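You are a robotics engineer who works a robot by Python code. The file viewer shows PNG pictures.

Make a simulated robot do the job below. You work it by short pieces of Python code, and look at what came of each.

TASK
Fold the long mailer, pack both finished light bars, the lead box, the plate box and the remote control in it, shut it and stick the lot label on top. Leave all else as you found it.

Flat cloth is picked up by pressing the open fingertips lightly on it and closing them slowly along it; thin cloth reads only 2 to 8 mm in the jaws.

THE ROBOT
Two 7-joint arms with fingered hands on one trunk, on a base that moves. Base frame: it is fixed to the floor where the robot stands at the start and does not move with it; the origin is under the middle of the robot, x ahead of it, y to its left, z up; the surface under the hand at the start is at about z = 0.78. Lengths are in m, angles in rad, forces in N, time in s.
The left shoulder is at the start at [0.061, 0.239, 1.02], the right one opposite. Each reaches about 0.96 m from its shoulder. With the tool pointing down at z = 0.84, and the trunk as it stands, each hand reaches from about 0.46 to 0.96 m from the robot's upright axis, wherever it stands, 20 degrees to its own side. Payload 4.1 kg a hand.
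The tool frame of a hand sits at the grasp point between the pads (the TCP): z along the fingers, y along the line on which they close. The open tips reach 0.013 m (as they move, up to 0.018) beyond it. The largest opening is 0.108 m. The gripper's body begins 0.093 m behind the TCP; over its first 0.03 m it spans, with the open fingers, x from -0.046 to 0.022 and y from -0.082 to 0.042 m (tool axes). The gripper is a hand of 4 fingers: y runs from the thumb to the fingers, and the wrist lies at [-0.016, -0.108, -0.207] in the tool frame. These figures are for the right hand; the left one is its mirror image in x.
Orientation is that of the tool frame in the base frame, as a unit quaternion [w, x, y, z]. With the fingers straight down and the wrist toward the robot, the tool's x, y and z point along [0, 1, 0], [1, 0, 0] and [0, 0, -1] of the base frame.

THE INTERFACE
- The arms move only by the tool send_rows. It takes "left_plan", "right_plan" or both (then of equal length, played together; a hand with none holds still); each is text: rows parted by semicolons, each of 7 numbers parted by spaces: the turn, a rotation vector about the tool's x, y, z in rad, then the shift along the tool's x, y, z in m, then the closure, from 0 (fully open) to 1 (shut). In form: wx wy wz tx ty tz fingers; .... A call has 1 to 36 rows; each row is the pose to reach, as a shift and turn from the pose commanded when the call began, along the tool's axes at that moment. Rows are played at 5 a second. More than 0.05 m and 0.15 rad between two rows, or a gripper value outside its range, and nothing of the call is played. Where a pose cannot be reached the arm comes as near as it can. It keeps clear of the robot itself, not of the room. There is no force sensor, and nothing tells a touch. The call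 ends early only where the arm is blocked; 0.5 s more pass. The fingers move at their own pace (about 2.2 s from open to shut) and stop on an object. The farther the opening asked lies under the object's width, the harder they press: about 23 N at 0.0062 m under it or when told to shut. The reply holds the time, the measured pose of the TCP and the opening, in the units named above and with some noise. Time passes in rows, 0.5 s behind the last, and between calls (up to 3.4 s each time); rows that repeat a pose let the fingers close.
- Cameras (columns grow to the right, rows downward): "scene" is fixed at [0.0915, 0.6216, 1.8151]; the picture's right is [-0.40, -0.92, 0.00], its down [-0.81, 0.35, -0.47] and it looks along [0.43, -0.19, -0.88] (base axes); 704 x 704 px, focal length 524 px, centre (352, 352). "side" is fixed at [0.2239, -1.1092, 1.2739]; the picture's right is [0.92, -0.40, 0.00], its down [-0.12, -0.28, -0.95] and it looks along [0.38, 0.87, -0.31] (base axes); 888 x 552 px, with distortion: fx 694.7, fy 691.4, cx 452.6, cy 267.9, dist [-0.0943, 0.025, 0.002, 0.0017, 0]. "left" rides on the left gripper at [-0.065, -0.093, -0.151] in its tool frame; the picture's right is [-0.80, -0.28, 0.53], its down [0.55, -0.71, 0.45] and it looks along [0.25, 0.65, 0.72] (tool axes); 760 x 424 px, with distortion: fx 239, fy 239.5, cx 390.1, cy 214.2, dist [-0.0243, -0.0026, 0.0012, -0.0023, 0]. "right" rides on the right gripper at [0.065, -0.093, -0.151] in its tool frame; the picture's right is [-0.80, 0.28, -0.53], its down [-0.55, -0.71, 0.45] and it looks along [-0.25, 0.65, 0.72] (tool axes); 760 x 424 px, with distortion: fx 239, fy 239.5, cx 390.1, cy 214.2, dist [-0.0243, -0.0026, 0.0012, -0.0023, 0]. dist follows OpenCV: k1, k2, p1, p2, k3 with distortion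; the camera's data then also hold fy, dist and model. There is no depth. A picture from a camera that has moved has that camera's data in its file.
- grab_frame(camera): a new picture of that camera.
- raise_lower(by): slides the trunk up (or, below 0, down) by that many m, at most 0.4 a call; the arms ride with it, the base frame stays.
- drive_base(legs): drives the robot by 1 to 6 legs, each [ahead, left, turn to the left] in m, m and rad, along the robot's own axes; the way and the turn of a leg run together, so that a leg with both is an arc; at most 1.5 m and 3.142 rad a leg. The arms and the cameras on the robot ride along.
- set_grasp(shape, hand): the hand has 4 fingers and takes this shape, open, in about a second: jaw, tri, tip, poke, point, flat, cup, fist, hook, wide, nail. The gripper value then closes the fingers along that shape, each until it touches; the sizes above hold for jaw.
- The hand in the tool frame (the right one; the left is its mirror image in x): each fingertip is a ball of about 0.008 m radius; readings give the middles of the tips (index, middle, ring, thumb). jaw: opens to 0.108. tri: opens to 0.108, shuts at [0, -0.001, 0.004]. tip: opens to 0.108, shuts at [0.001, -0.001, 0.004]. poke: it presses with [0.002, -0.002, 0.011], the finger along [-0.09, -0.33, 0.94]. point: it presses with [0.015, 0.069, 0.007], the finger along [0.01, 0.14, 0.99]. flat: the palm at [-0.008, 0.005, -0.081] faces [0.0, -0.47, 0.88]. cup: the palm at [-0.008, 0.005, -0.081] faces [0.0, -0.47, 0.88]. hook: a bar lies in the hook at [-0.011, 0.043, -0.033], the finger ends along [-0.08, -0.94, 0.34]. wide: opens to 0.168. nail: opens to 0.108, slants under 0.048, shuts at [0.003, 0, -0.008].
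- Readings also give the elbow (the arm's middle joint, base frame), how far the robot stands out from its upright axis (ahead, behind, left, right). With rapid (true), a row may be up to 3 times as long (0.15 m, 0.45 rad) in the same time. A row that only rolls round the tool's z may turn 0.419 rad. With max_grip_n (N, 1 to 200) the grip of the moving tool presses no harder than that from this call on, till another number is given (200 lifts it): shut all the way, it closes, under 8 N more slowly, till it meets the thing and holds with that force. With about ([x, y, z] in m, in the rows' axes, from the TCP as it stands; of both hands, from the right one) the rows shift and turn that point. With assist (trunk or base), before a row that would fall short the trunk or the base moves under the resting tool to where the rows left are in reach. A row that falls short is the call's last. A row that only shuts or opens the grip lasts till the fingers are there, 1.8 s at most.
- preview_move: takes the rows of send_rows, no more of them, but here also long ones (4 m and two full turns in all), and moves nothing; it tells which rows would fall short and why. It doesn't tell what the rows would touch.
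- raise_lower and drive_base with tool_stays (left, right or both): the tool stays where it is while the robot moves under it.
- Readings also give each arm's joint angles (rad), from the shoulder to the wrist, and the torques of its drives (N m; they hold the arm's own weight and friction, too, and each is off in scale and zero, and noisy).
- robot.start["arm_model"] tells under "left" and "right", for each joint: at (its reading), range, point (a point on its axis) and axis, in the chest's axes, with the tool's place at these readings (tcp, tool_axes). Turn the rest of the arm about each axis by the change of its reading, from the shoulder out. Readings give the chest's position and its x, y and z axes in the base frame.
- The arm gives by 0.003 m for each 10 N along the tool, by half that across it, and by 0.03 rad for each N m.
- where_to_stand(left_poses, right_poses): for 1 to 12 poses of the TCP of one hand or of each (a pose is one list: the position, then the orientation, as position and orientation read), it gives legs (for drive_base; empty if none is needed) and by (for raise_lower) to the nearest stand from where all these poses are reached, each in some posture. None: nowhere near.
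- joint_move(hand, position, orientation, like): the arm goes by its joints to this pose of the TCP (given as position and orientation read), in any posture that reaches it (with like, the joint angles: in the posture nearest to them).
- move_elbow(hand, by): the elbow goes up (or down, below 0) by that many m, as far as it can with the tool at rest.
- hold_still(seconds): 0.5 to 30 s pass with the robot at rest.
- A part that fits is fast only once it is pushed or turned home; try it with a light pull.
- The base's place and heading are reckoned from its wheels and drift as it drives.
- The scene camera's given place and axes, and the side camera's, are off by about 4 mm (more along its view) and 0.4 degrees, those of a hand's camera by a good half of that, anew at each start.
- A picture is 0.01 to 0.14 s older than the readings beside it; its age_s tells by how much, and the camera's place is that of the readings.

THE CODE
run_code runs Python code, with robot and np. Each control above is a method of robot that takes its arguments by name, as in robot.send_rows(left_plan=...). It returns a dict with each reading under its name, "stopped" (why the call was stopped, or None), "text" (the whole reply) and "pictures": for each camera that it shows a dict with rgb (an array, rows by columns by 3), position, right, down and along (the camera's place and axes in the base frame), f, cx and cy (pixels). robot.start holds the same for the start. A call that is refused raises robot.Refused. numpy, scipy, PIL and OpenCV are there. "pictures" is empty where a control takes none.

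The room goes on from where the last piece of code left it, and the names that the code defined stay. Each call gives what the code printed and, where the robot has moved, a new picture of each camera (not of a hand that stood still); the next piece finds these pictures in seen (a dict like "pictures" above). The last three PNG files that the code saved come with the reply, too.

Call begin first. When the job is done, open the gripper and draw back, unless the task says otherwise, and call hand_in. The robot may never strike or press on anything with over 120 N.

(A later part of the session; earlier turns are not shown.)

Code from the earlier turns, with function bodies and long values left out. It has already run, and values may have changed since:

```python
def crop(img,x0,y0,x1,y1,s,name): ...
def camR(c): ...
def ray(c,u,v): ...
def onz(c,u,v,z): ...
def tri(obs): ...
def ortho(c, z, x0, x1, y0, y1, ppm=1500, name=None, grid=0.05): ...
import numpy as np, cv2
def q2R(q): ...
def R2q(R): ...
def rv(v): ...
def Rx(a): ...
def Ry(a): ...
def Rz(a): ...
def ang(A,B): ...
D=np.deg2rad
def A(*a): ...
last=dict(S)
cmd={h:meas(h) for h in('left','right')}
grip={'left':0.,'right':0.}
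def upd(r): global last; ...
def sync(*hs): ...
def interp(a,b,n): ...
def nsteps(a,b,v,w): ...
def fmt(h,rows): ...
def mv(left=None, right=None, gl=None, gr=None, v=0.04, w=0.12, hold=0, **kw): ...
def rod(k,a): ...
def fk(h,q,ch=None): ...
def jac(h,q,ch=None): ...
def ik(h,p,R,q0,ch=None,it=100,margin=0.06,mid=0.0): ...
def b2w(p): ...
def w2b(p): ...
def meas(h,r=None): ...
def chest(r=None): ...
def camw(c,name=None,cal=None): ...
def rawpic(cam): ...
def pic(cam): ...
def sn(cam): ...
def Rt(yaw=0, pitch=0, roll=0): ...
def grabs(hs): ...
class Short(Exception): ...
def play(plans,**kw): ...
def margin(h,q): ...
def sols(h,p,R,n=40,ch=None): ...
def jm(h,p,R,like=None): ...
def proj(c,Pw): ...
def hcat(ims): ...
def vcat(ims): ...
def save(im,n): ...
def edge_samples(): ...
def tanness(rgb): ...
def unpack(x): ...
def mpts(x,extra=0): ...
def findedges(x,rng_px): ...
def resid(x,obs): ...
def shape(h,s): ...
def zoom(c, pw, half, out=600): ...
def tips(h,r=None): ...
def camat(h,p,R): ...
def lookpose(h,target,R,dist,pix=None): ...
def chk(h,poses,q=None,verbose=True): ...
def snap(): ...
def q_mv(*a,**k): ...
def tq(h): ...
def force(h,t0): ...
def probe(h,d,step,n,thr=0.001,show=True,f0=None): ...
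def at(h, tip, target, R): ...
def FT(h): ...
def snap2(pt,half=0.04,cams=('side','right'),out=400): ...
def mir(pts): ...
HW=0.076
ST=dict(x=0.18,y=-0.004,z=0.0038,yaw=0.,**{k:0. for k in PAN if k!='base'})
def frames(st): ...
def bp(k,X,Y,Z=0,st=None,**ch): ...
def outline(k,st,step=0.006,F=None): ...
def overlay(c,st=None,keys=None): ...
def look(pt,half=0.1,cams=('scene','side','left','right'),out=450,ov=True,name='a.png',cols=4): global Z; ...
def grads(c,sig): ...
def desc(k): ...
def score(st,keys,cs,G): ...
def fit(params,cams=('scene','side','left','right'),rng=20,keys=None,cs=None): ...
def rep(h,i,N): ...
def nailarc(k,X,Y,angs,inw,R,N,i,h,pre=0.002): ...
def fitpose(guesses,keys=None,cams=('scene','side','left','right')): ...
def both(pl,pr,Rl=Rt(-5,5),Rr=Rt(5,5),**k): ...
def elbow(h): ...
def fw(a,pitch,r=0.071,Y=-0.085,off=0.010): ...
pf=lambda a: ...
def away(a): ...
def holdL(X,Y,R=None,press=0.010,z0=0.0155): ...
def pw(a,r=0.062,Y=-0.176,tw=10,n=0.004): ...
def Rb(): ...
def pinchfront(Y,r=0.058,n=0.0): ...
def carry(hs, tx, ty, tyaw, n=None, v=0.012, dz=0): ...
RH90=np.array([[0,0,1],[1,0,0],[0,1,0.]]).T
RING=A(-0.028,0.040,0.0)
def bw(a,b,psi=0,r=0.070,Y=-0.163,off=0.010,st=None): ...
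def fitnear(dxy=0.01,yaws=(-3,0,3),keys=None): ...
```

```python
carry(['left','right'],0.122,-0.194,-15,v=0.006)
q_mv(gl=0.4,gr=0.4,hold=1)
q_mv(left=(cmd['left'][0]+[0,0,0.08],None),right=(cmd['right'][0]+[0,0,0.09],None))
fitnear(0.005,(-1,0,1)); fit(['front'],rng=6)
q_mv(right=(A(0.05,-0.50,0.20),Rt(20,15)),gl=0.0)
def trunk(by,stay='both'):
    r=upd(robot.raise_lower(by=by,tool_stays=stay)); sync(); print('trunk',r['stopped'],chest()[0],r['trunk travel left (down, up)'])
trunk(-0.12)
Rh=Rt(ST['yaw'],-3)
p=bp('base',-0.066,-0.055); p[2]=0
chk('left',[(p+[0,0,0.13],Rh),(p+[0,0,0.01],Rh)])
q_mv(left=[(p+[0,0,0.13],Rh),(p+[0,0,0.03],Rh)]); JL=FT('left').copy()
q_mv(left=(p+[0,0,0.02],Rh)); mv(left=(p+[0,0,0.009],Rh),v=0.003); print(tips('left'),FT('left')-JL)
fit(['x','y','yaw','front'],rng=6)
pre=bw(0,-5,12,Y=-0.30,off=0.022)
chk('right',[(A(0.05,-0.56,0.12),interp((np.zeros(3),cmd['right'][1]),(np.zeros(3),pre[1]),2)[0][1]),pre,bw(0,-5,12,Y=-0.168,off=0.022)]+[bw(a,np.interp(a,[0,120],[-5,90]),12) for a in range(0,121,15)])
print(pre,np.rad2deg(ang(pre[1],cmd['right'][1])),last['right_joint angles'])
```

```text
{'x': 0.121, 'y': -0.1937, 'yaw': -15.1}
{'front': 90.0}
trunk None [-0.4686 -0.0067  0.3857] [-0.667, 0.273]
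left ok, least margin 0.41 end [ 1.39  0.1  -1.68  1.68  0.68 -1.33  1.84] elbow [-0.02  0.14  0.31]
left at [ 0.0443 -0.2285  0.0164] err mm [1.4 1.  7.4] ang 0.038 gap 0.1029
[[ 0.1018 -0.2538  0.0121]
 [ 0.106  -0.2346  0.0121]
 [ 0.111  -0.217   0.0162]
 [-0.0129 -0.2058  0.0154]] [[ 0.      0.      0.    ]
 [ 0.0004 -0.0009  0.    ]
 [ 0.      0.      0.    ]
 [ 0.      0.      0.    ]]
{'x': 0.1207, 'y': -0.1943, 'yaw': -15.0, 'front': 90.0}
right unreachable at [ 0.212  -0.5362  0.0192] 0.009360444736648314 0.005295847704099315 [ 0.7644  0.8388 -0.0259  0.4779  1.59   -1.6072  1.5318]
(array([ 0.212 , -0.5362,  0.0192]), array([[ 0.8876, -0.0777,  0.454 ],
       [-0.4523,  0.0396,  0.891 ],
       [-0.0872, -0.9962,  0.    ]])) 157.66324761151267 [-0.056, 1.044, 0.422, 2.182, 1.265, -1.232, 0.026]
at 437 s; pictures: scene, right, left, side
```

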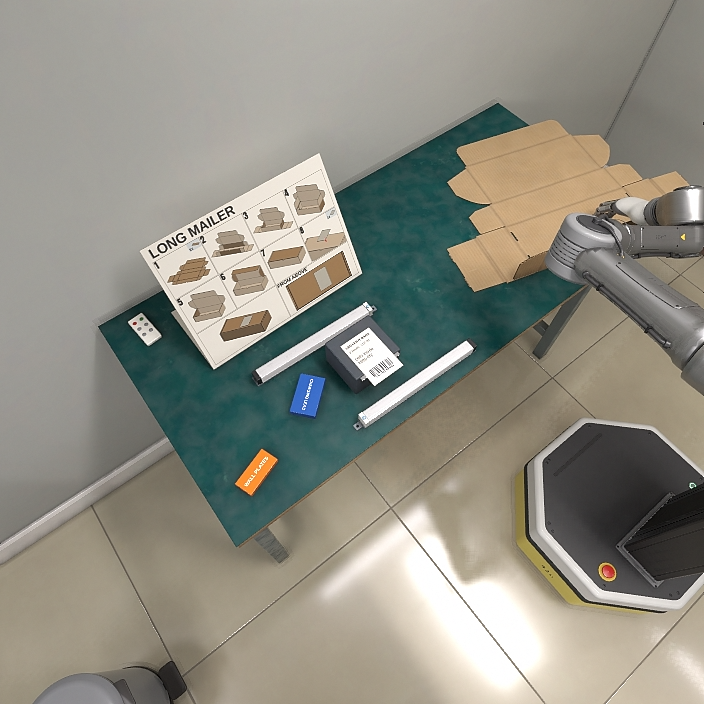

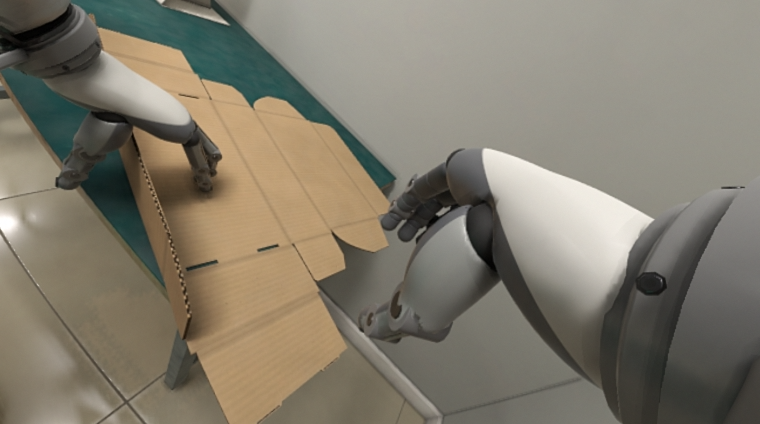

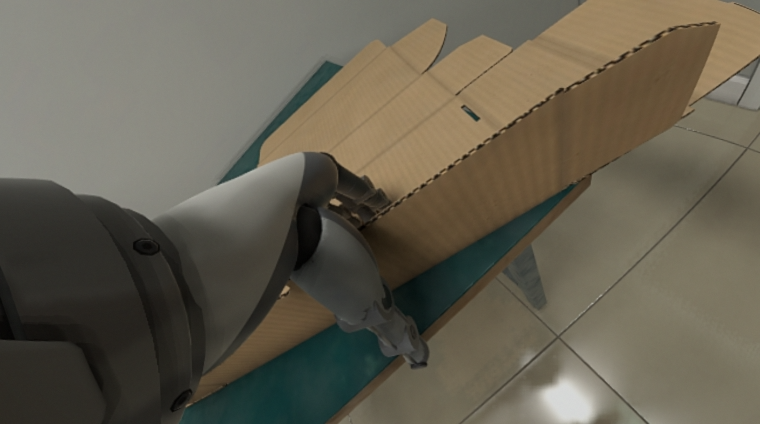

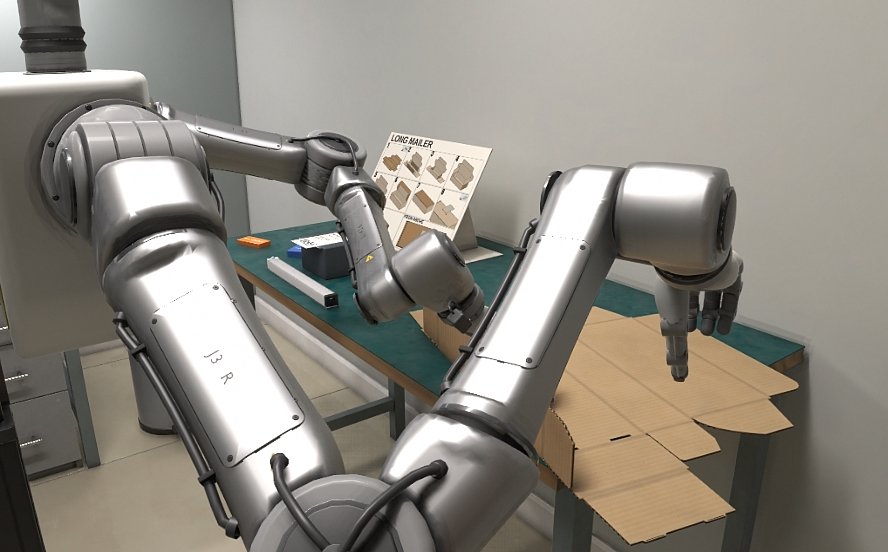

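```python
def prev(h,poses,v=0.1,w=0.4):
    rows=[]; cur=cmd[h]
    for t in poses:
        rows+=[(p,R,grip[h]) for p,R in interp(cur,t,nsteps(cur,t,v,w))]; cur=t
    r=robot.preview_move(**{h+'_plan':fmt(h,rows[:36])}); print(len(rows),r['text'].split('\n')[0][:400]); return r
pre=bw(0,-3,22,Y=-0.275,off=0.022)
mid=interp((np.zeros(3),cmd['right'][1]),(np.zeros(3),pre[1]),2)[0][1]
path=[(A(0.14,-0.54,0.17),mid),(pre[0]+[0,-0.01,0.10],pre[1]),pre]
chk('right',path+[bw(0,-3,15,Y=-0.168,off=0.022)]+[bw(a,np.interp(a,[0,120],[-3,90]),15) for a in range(0,121,15)])
prev('right',path+[bw(0,-3,15,Y=-0.168,off=0.022)])
mv(right=path[:2],gr=0.4); print(FT('right'),last['right_joint angles'])
```

```text
right ok, least margin 0.4 end [-0.19  0.8  -0.15  2.04  1.16 -0.07  1.14] elbow [-0.44 -0.52  0.11]
12 every row is in reach
right at [ 0.2145 -0.527   0.1199] err mm [-0.  -1.2 -0.4] ang 0.008 gap 0.0631
[[ 0.0078  0.0397  0.0039]
 [-0.0101  0.0402  0.0043]
 [-0.0263  0.0412 -0.0003]
 [-0.0041 -0.0402  0.0032]] [0.471, 0.873, 0.199, 1.208, 1.562, -1.531, 2.089]
at 443 s; pictures: scene, right, side
```

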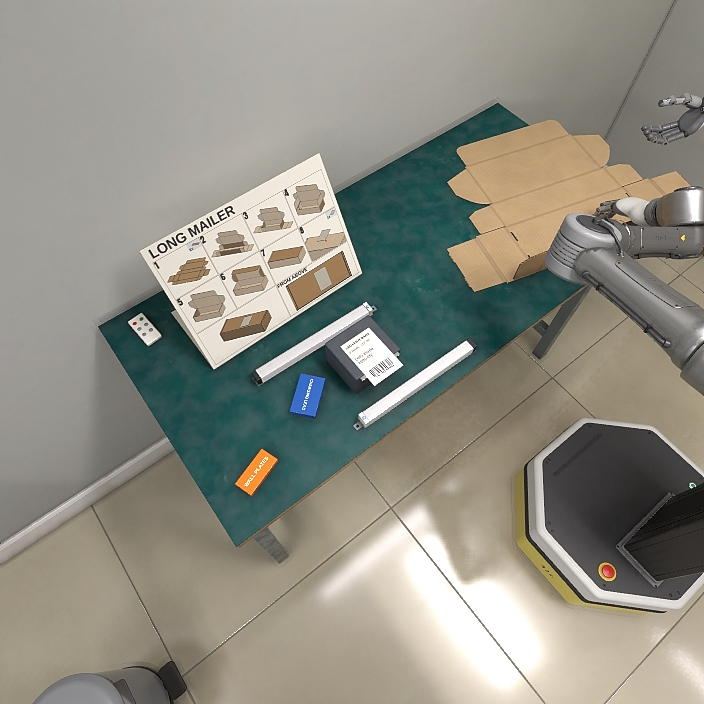

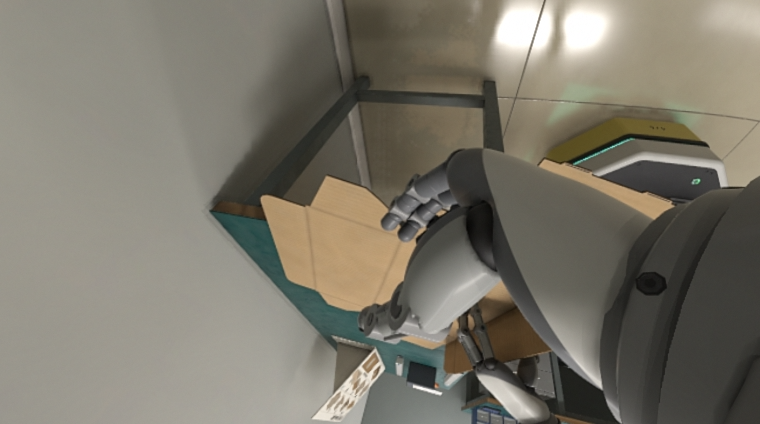

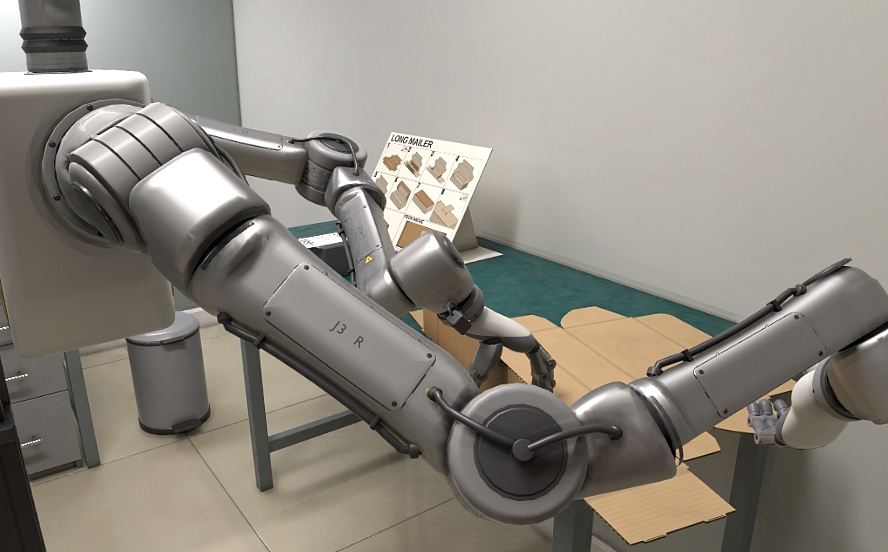

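```python
RING=FT('right')[2].copy(); JR=FT('right').copy()
q_mv(right=[bw(0,-3,22,Y=-0.275,off=0.022)],v=0.02)
q_mv(right=[bw(0,-3,15,Y=-0.166,off=0.020)],v=0.012); print(tips('right'),np.abs(FT('right')-JR).max())
look(bp('back',0.15,-0.19),0.12,('side','right'),name='a.png')
bf=lambda a:np.interp(a,[0,120],[-3,90])
q_mv(right=[bw(a,bf(a),15,Y=-0.166) for a in(0,10,20,30)],v=0.006,w=0.06)
ST['back']=30; fit(['back'],rng=12,keys=['back','beL','beR']); fit(['lid','beR','dustR'],rng=15); print(FT('right')-JR)
look(bp('back',0.15,-0.10),0.25,('scene','side','right'),name='b.png')
```

```text
[[ 0.2485 -0.4122 -0.0159]
 [ 0.2331 -0.4031 -0.0156]
 [ 0.2167 -0.3992 -0.0158]
 [ 0.2413 -0.4083  0.0644]] 0.0
{'back': 28.0}
{'lid': -4.0, 'beR': 5.0, 'dustR': 3.0}
[[ 0.0015  0.0001 -0.0002]
 [ 0.0003  0.0008  0.0001]
 [-0.0008  0.0017  0.0003]
 [ 0.      0.      0.    ]]
at 449 s; pictures: scene, right, side, a.png, b.png
```

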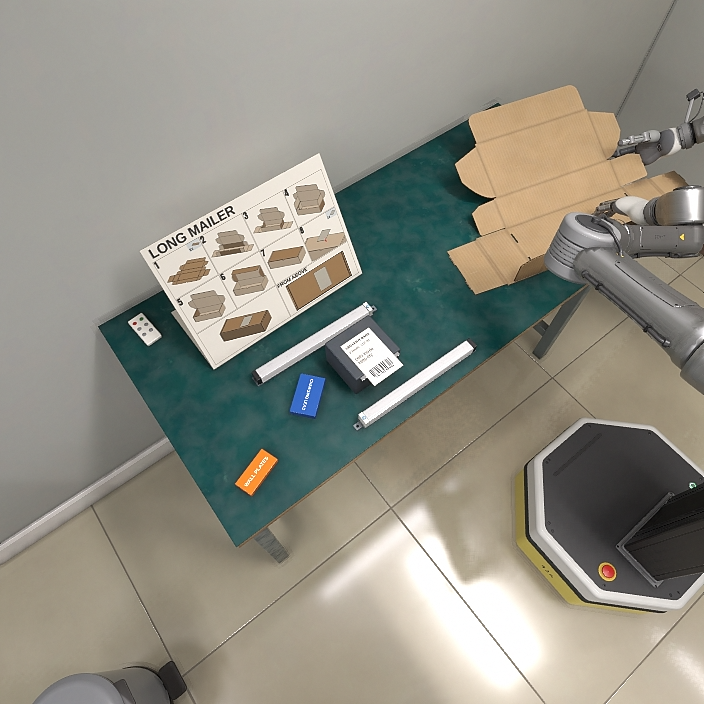

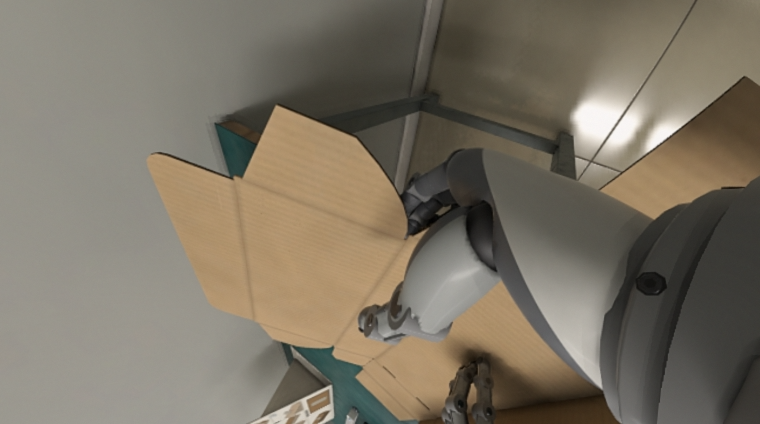

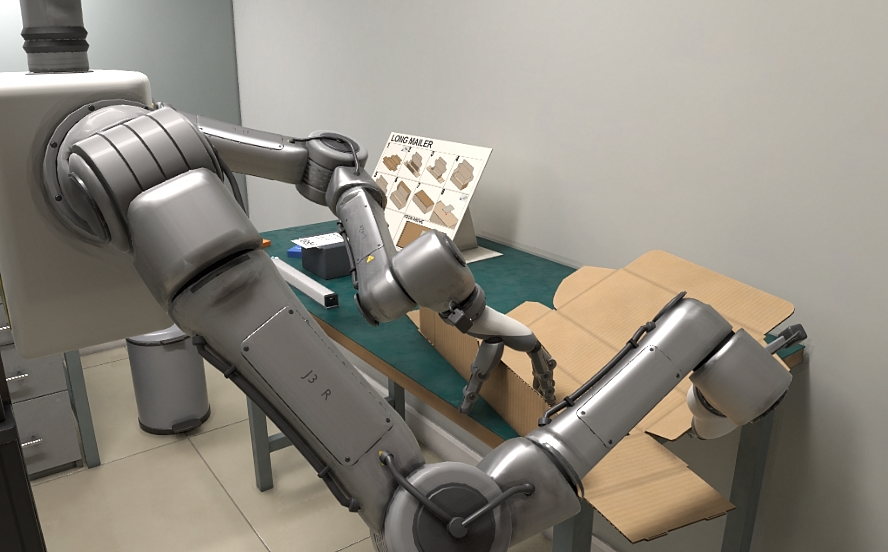

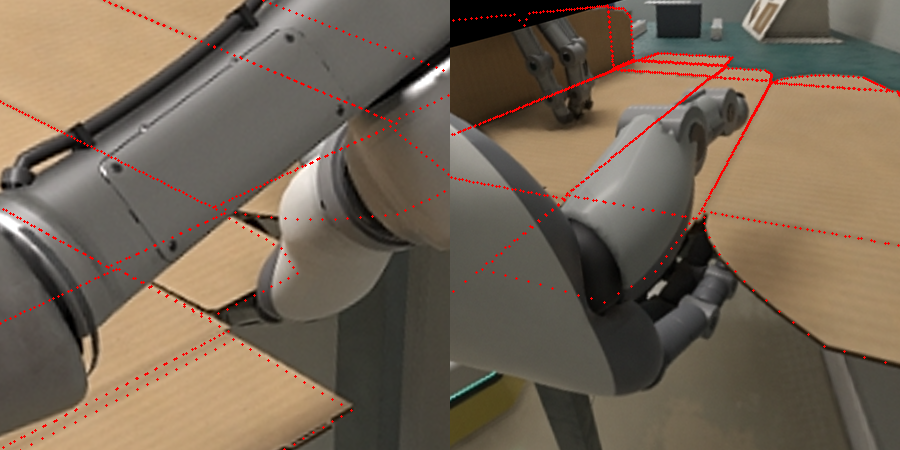

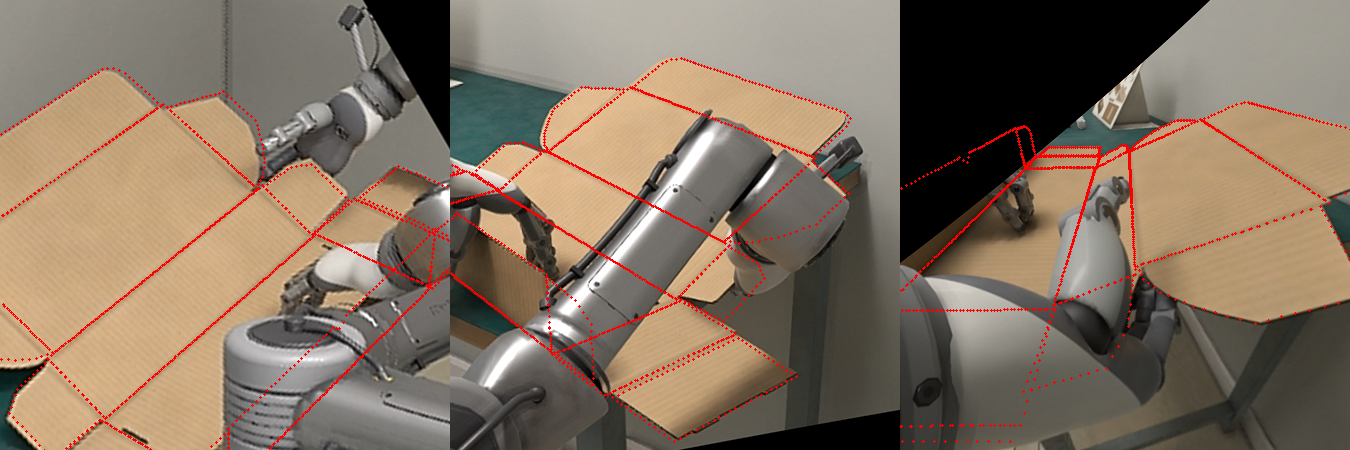

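```python
q_mv(left=(cmd['left'][0]+[0,0,-0.003],None),v=0.003)
ps=lambda a:np.interp(a,[30,70,100,120],[15,2,-8,-10])
def bstep(angs,r=0.068):
    q_mv(right=[bw(a,bf(a),ps(a),Y=-0.162,r=r) for a in angs],v=0.006,w=0.06)
    ST['back']=angs[-1]-2
    fit(['x','y','yaw'],keys=['base','front','feL','feR','sideL','sideR','inL','inR'])
    fit(['back'],rng=14,keys=['back','beL']); fit(['lid','beR','dustR'],rng=10); print(np.round((FT('right')-JR)*1000,1)[:3],elbow('right'))
bstep((40,50,60)); bstep((70,80,90))
look(bp('base',0.05,-0.10,0.1),0.28,('scene','side','right','left'),name='b.png')
```

```text
{'x': 0.1198, 'y': -0.1882, 'yaw': -14.3}
{'back': 55.0}
{'lid': 1.0, 'beR': 15.0, 'dustR': -4.0}
[[ 1.2  0.2  1.1]
 [-0.4 -0.5  0.2]
 [-0.8  0.3  0.3]] [-0.301  -0.4751  0.0978]
{'x': 0.1197, 'y': -0.1894, 'yaw': -14.3}
{'back': 90.0}
{'lid': -1.0, 'beR': 15.0, 'dustR': -3.0}
[[ 1.2  0.2  1.1]
 [ 1.1 -0.1  1.1]
 [-0.4 -1.4  0.9]] [-0.3312 -0.4611  0.0779]
at 455 s; pictures: scene, right, side, b.png
```

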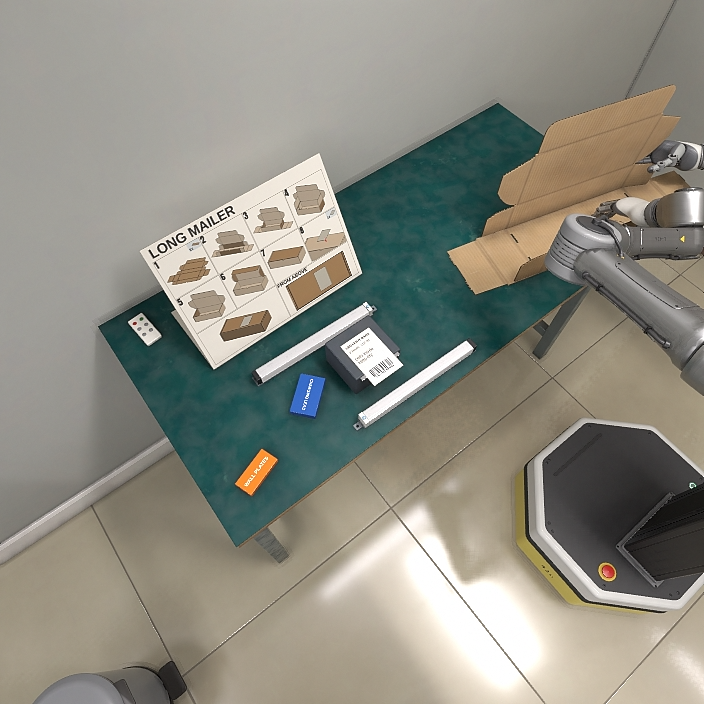

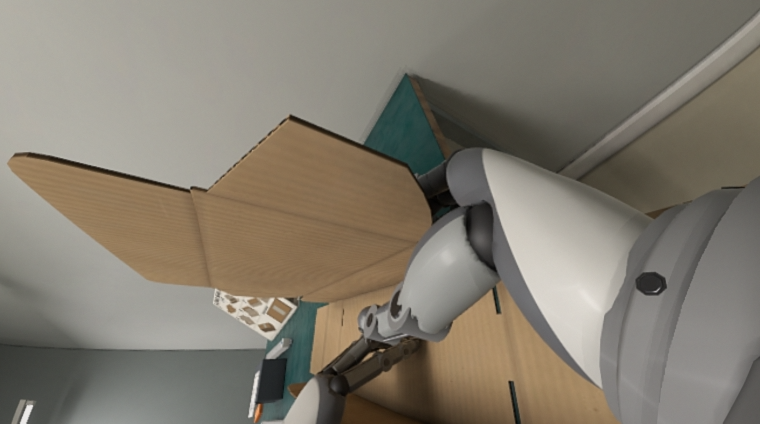

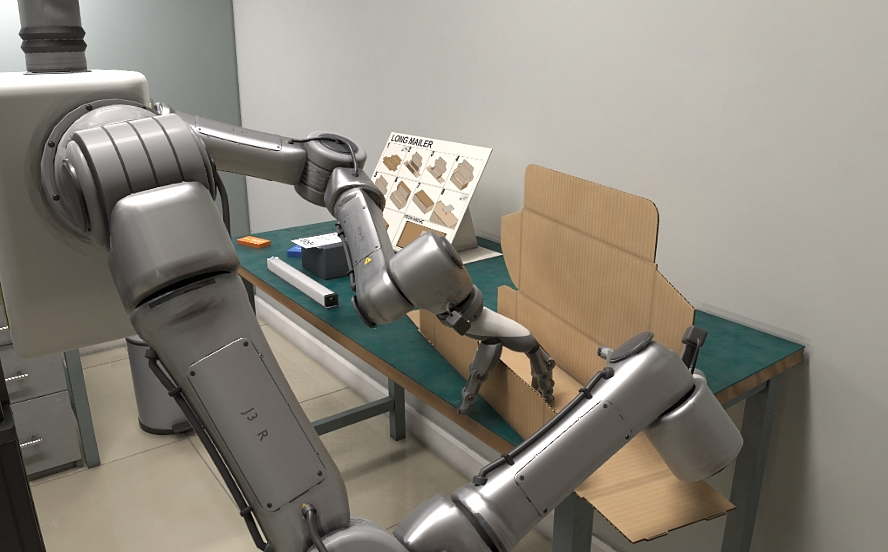

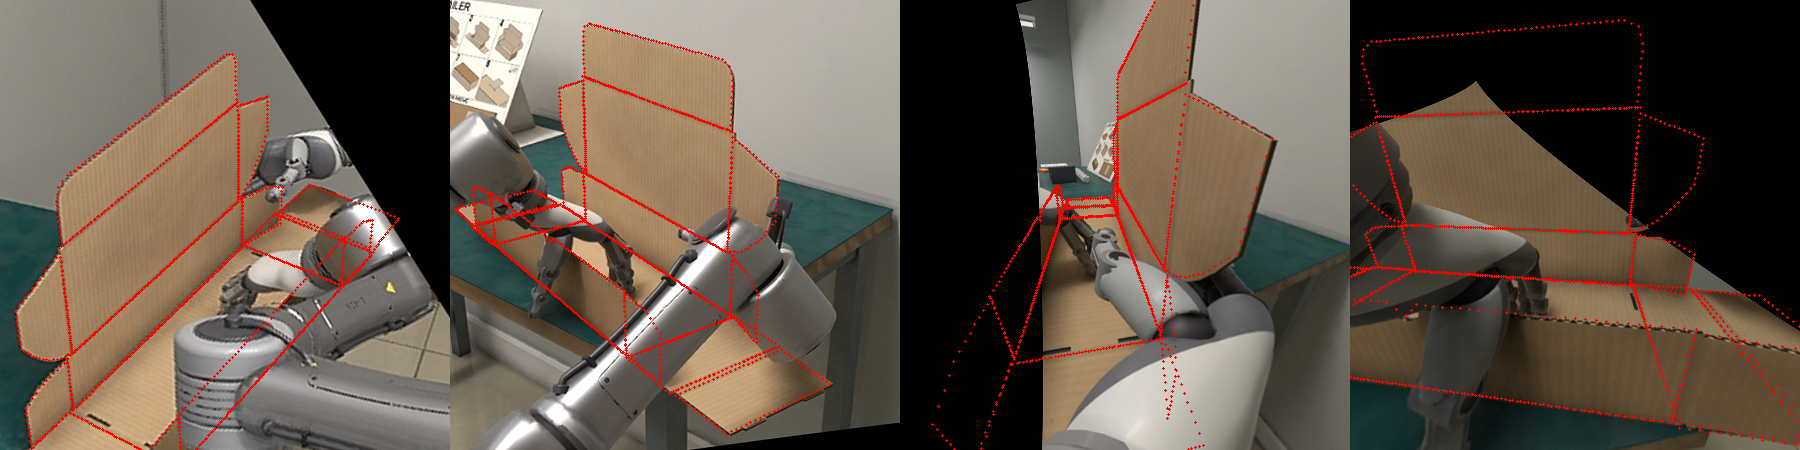

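```python
bf=lambda a:np.interp(a,[0,90,120],[-3,66.75,84])
bstep((97,104)); bstep((110,116))
look(bp('base',0.0,-0.10,0.1),0.28,('scene','side','right','left'),name='b.png')
```

```text
{'x': 0.1191, 'y': -0.1889, 'yaw': -14.4}
{'back': 101.0}
{'lid': -1.0, 'beR': 11.0, 'dustR': -5.0}
[[ 1.2  0.2  1.1]
 [ 1.1 -0.1  1.1]
 [-1.3  2.2  0.4]] [-0.3382 -0.4538  0.0683]
{'x': 0.1195, 'y': -0.1878, 'yaw': -14.4}
{'back': 116.0}
{'lid': -2.0, 'beR': 10.0, 'dustR': -5.0}
[[ 1.2  0.2  1.1]
 [ 1.1 -0.1  1.1]
 [-2.   0.4  0.1]] [-0.3509 -0.4414  0.0578]
at 458 s; pictures: scene, right, side, b.png
```

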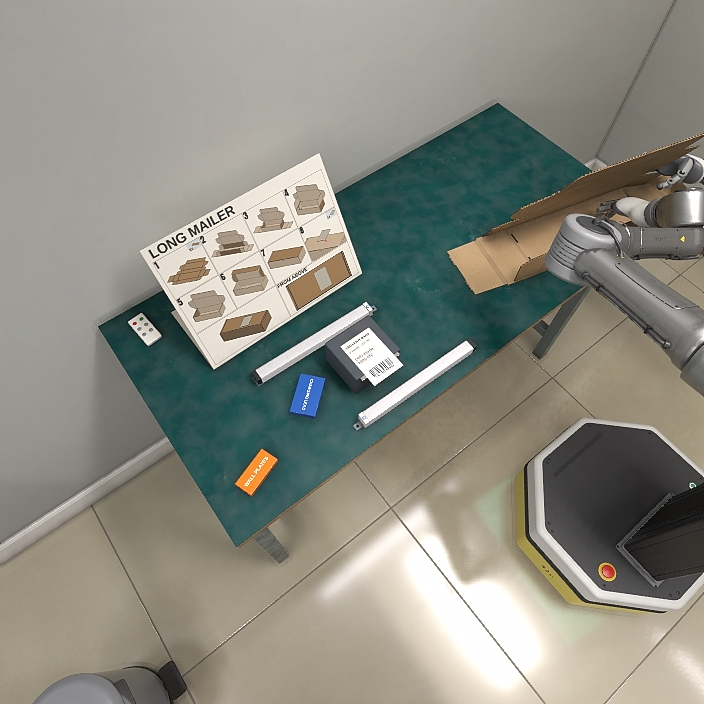

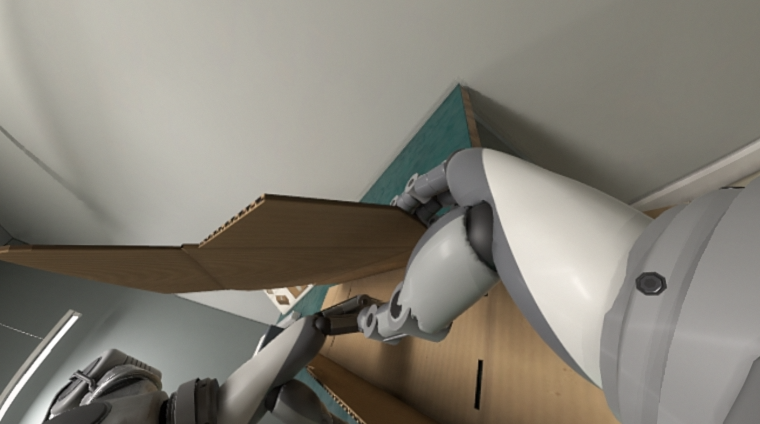

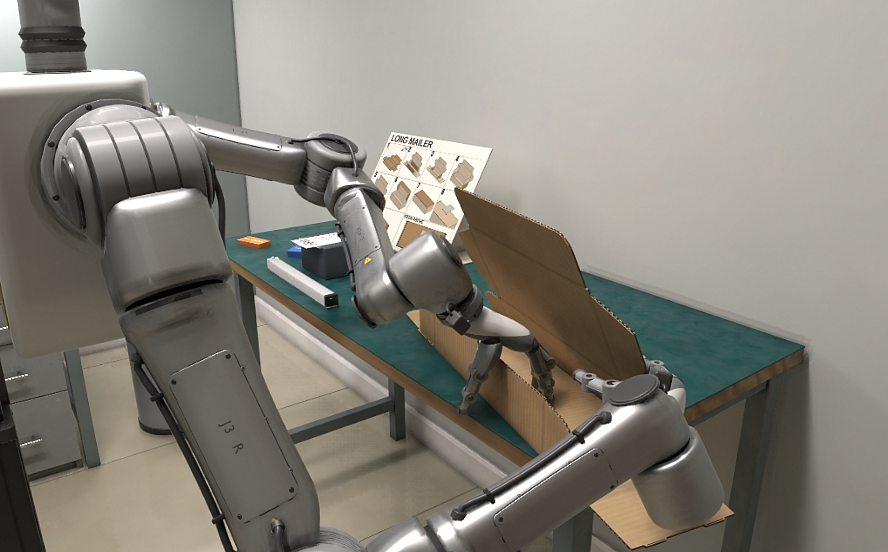

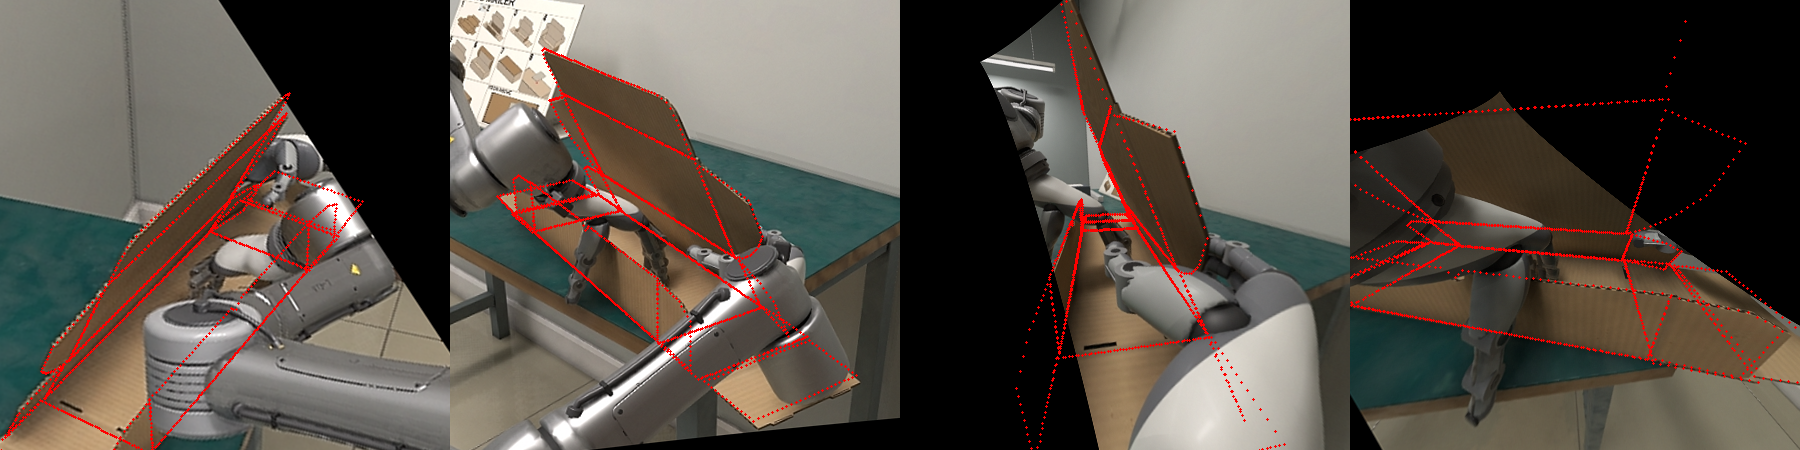

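```python
q_mv(right=bw(118,bf(116),ps(118),Y=-0.162,r=0.068),v=0.004)
upd(robot.hold_still(seconds=25))
fit(['back'],rng=6); 
q_mv(right=[bw(a,np.interp(a,[75,118],[70,82]),ps(a),Y=-0.162,r=0.068) for a in (108,98,88,78)],v=0.008,w=0.08)
ST['back']=88; ST['lid']=0; fit(['back'],rng=12); fit(['lid','beR','dustR','tuck','sideR'],rng=10)
look(bp('base',0.0,-0.10,0.1),0.28,('scene','side','right'),name='b.png')
```

```text
{'back': 119.0}
{'back': 94.0}
{'lid': 0.0, 'beR': 11.0, 'dustR': -3.0, 'tuck': 2.0, 'sideR': 1.0}
at 486 s; pictures: scene, right, side, b.png
```

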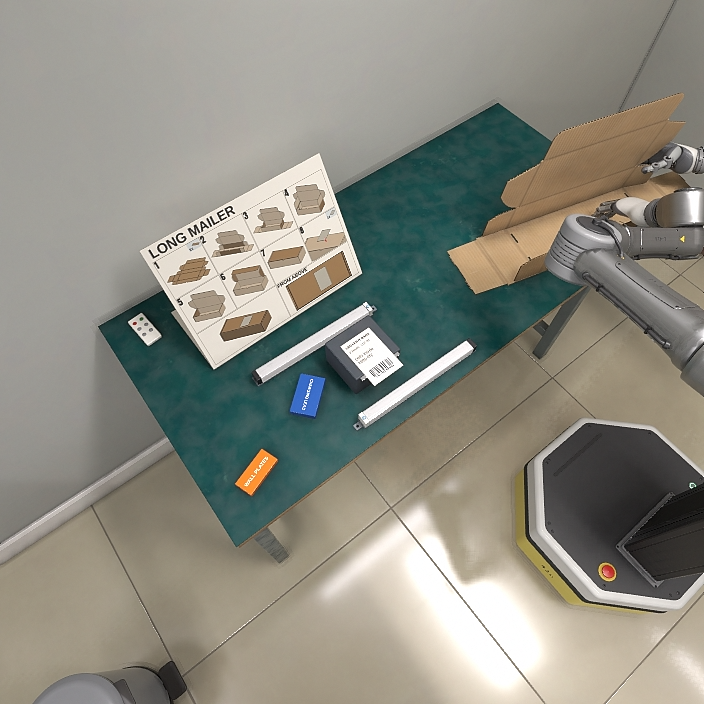

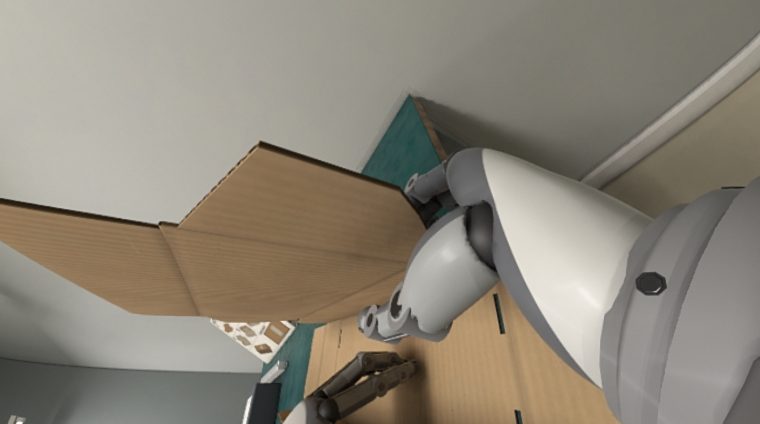

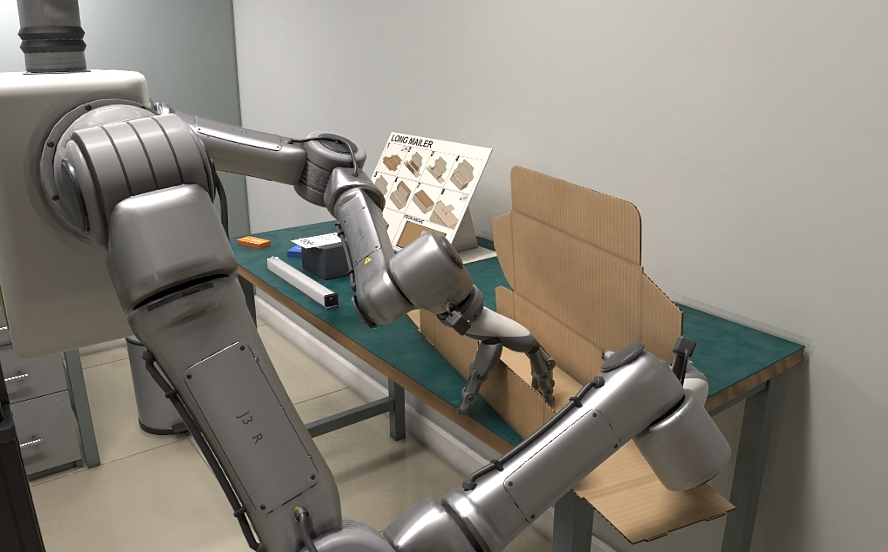

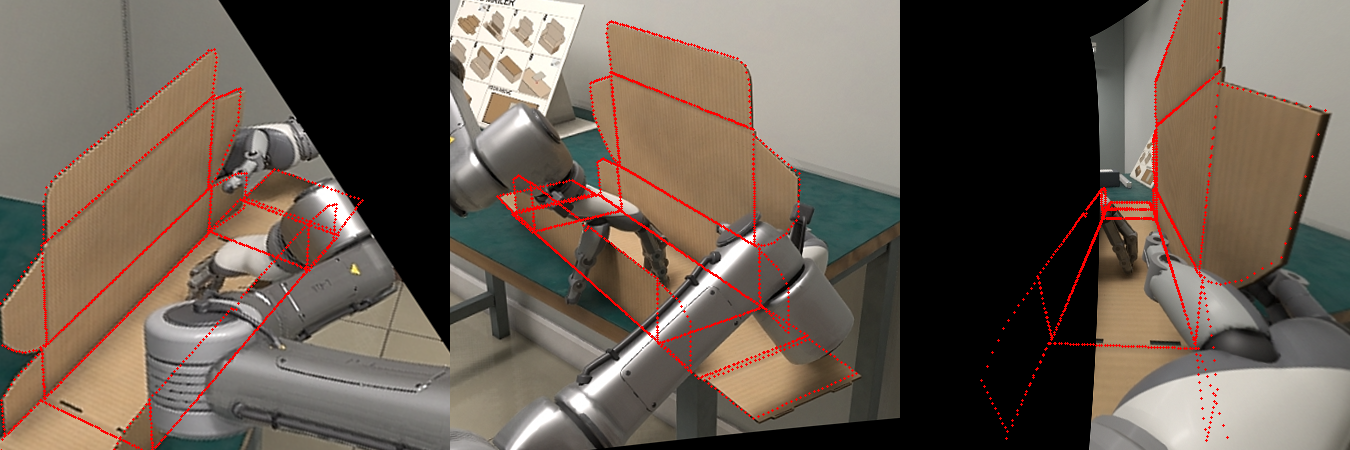

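```python
p,R=cmd['right']; Yb=Rb()[:,1]
q_mv(right=[(p-Yb*0.11+[0,0,0.01],R),(p-Yb*0.13+[-0.02,0,0.12],R)],v=0.02)
fit(['back'],rng=8); fit(['lid','beR','dustR','tuck','sideR','feR'],rng=8)
Rp=Rt(30,45)
tg=at('right',JR[0],bp('lid',0.29,-0.11,0.05),Rp)
path=[(A(0.06,-0.53,0.24),Rt(45,45)),tg]
chk('right',path); prev('right',path)
q_mv(right=path[0]); print(last['right_joint angles'],meas('left')[0]+meas('left')[1]@A(0.016,-0.108,-0.207),tg[0]+Rp@A(-0.016,-0.108,-0.207),tg[0]+Rp@A(0.065,-0.093,-0.151))
```

```text
{'back': 93.0}
{'lid': 0.0, 'beR': 7.0, 'dustR': -2.0, 'tuck': 4.0, 'sideR': 1.0, 'feR': -5.0}
right ok, least margin 0.14 end [-0.01  0.54  0.22  2.37  1.01 -0.92 -0.17] elbow [-0.38 -0.45  0.06]
8 every row is in reach
[0.164, 0.771, 0.78, 1.758, 1.861, -1.48, -0.749] [-0.0553 -0.1874  0.2229] [-0.1012 -0.4454  0.2596] [-0.0982 -0.3501  0.2306]
at 493 s; pictures: scene, right, side
```

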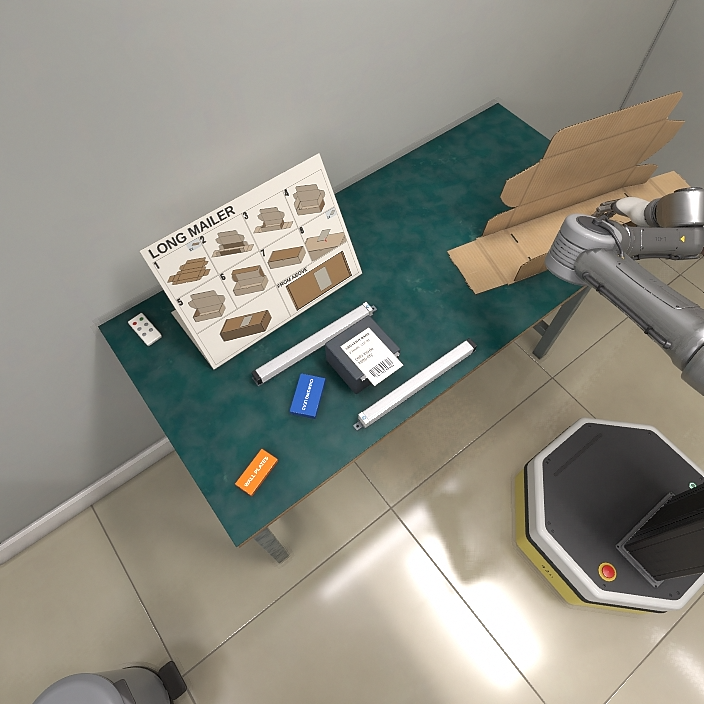

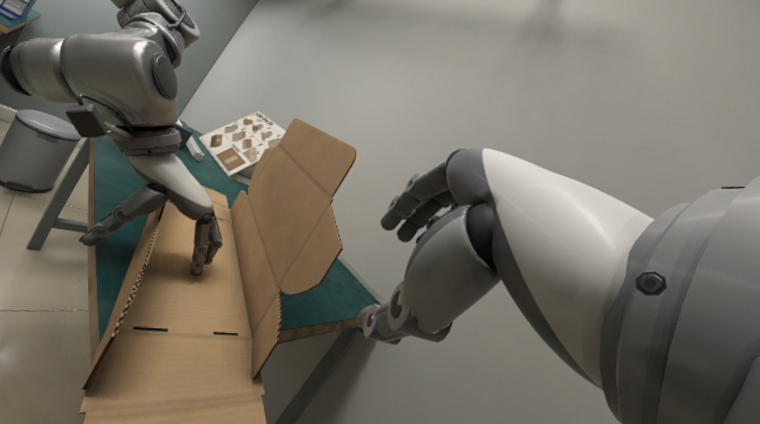

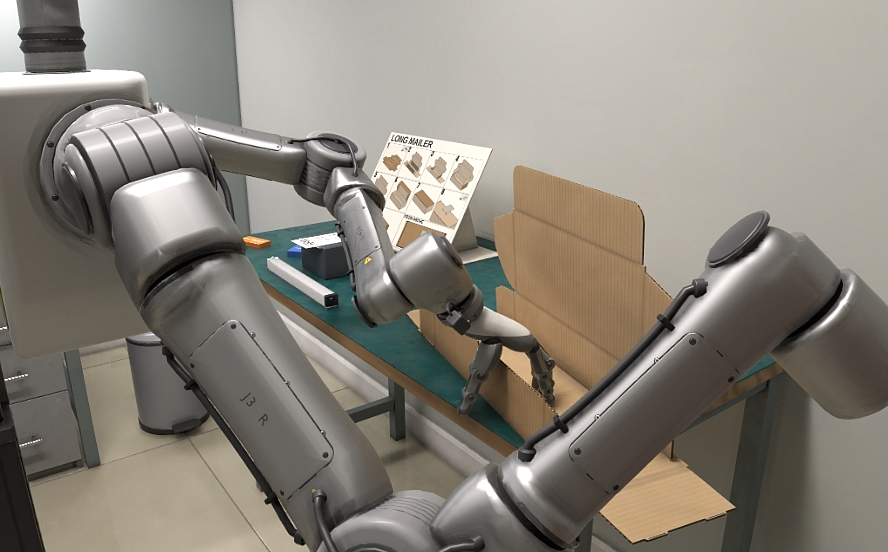

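```python
def lp(bk,ld,off=0.009): return at('right',JR[0],bp('lid',0.29,-0.11,off,back=bk,lid=ld),Rp)
q_mv(right=lp(93,0,0.03))
q_mv(right=[lp(93,0),lp(86,-4),lp(79,-9)],v=0.008)
ST.update(back=79,lid=-9); fit(['back'],rng=8,keys=['back','beL','beR']); fit(['lid'],rng=10)
upd(robot.hold_still(seconds=15))
fit(['back'],rng=8,keys=['back','beL','beR']); fit(['lid'],rng=10)
q_mv(right=[lp(86,-4),lp(93,0,0.025)],v=0.01)
ST.update(back=88,lid=-3); fit(['back'],rng=8,keys=['back','beL','beR']); fit(['lid','tuck'],rng=10)
look(bp('base',0.0,-0.10,0.1),0.28,('scene','side','right'),name='b.png')
```

```text
{'back': 77.0}
{'lid': -9.0}
{'back': 78.0}
{'lid': -10.0}
{'back': 82.0}
{'lid': -8.0, 'tuck': 5.0}
at 515 s; pictures: scene, right, left, side, b.png
```

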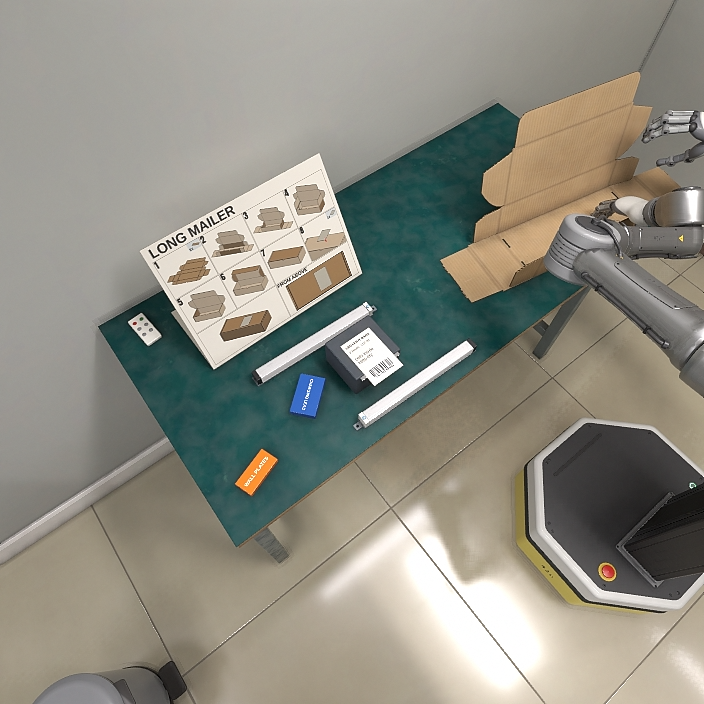

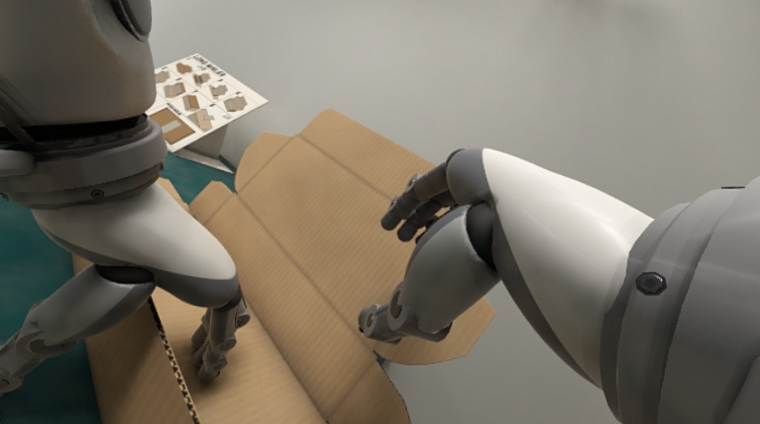

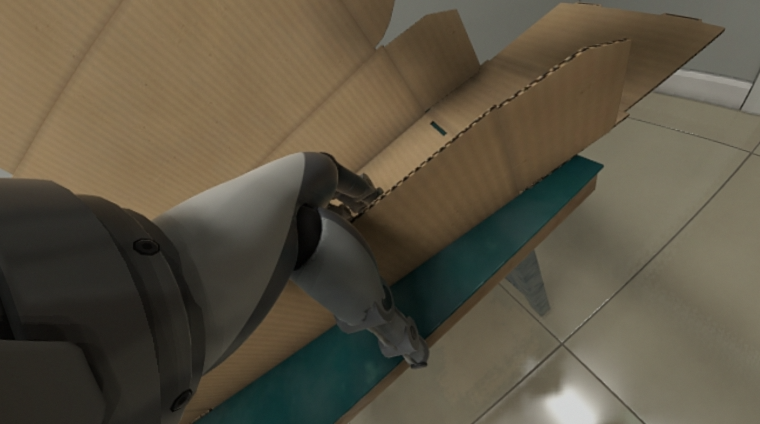

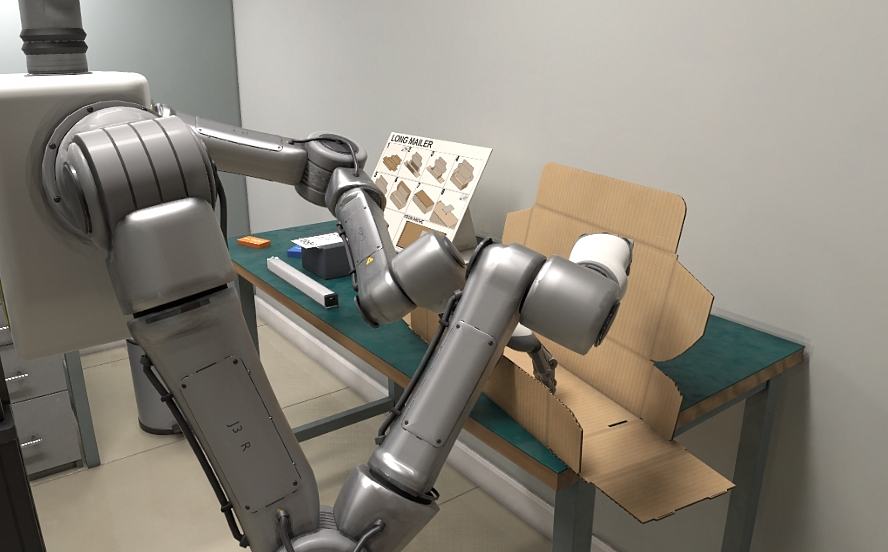

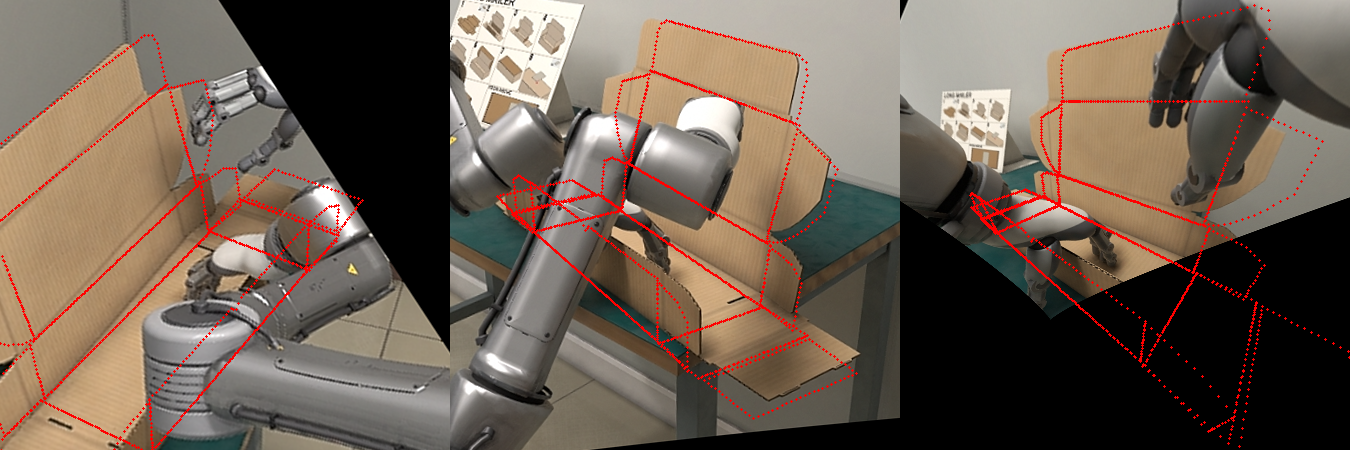

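```python
print(meas('left')[0]-cmd['left'][0])
q_mv(right=[(cmd['right'][0]+[-0.04,-0.03,0],None),(A(0.0,-0.50,0.24),Rt(30,20))],v=0.02)
FLAT=['base','front','feL','feR','sideL','sideR','inL','inR']
fitnear(0.012,(0,2,4,6),keys=FLAT)
ST.update(back=85,lid=-4,tuck=0,beR=5)
fit(['back'],rng=12,keys=['back','beL','beR']); fit(['lid','tuck','front','feR','feL','beR','beL','dustR','dustL','sideR'],rng=10)
look(bp('base',0.0,-0.05,0.1),0.33,('scene','side','right'),name='b.png',out=520)
```

```text
[ 0.0055 -0.0009  0.0112]
{'x': 0.1313, 'y': -0.1662, 'yaw': -10.5}
{'back': 80.0}
{'lid': -2.0, 'tuck': 1.0, 'front': 90.0, 'feR': -5.0, 'feL': 1.0, 'beR': 7.0, 'beL': 0.0, 'dustR': -3.0, 'dustL': -1.0, 'sideR': 1.0}
at 518 s; pictures: scene, right, side, b.png
```

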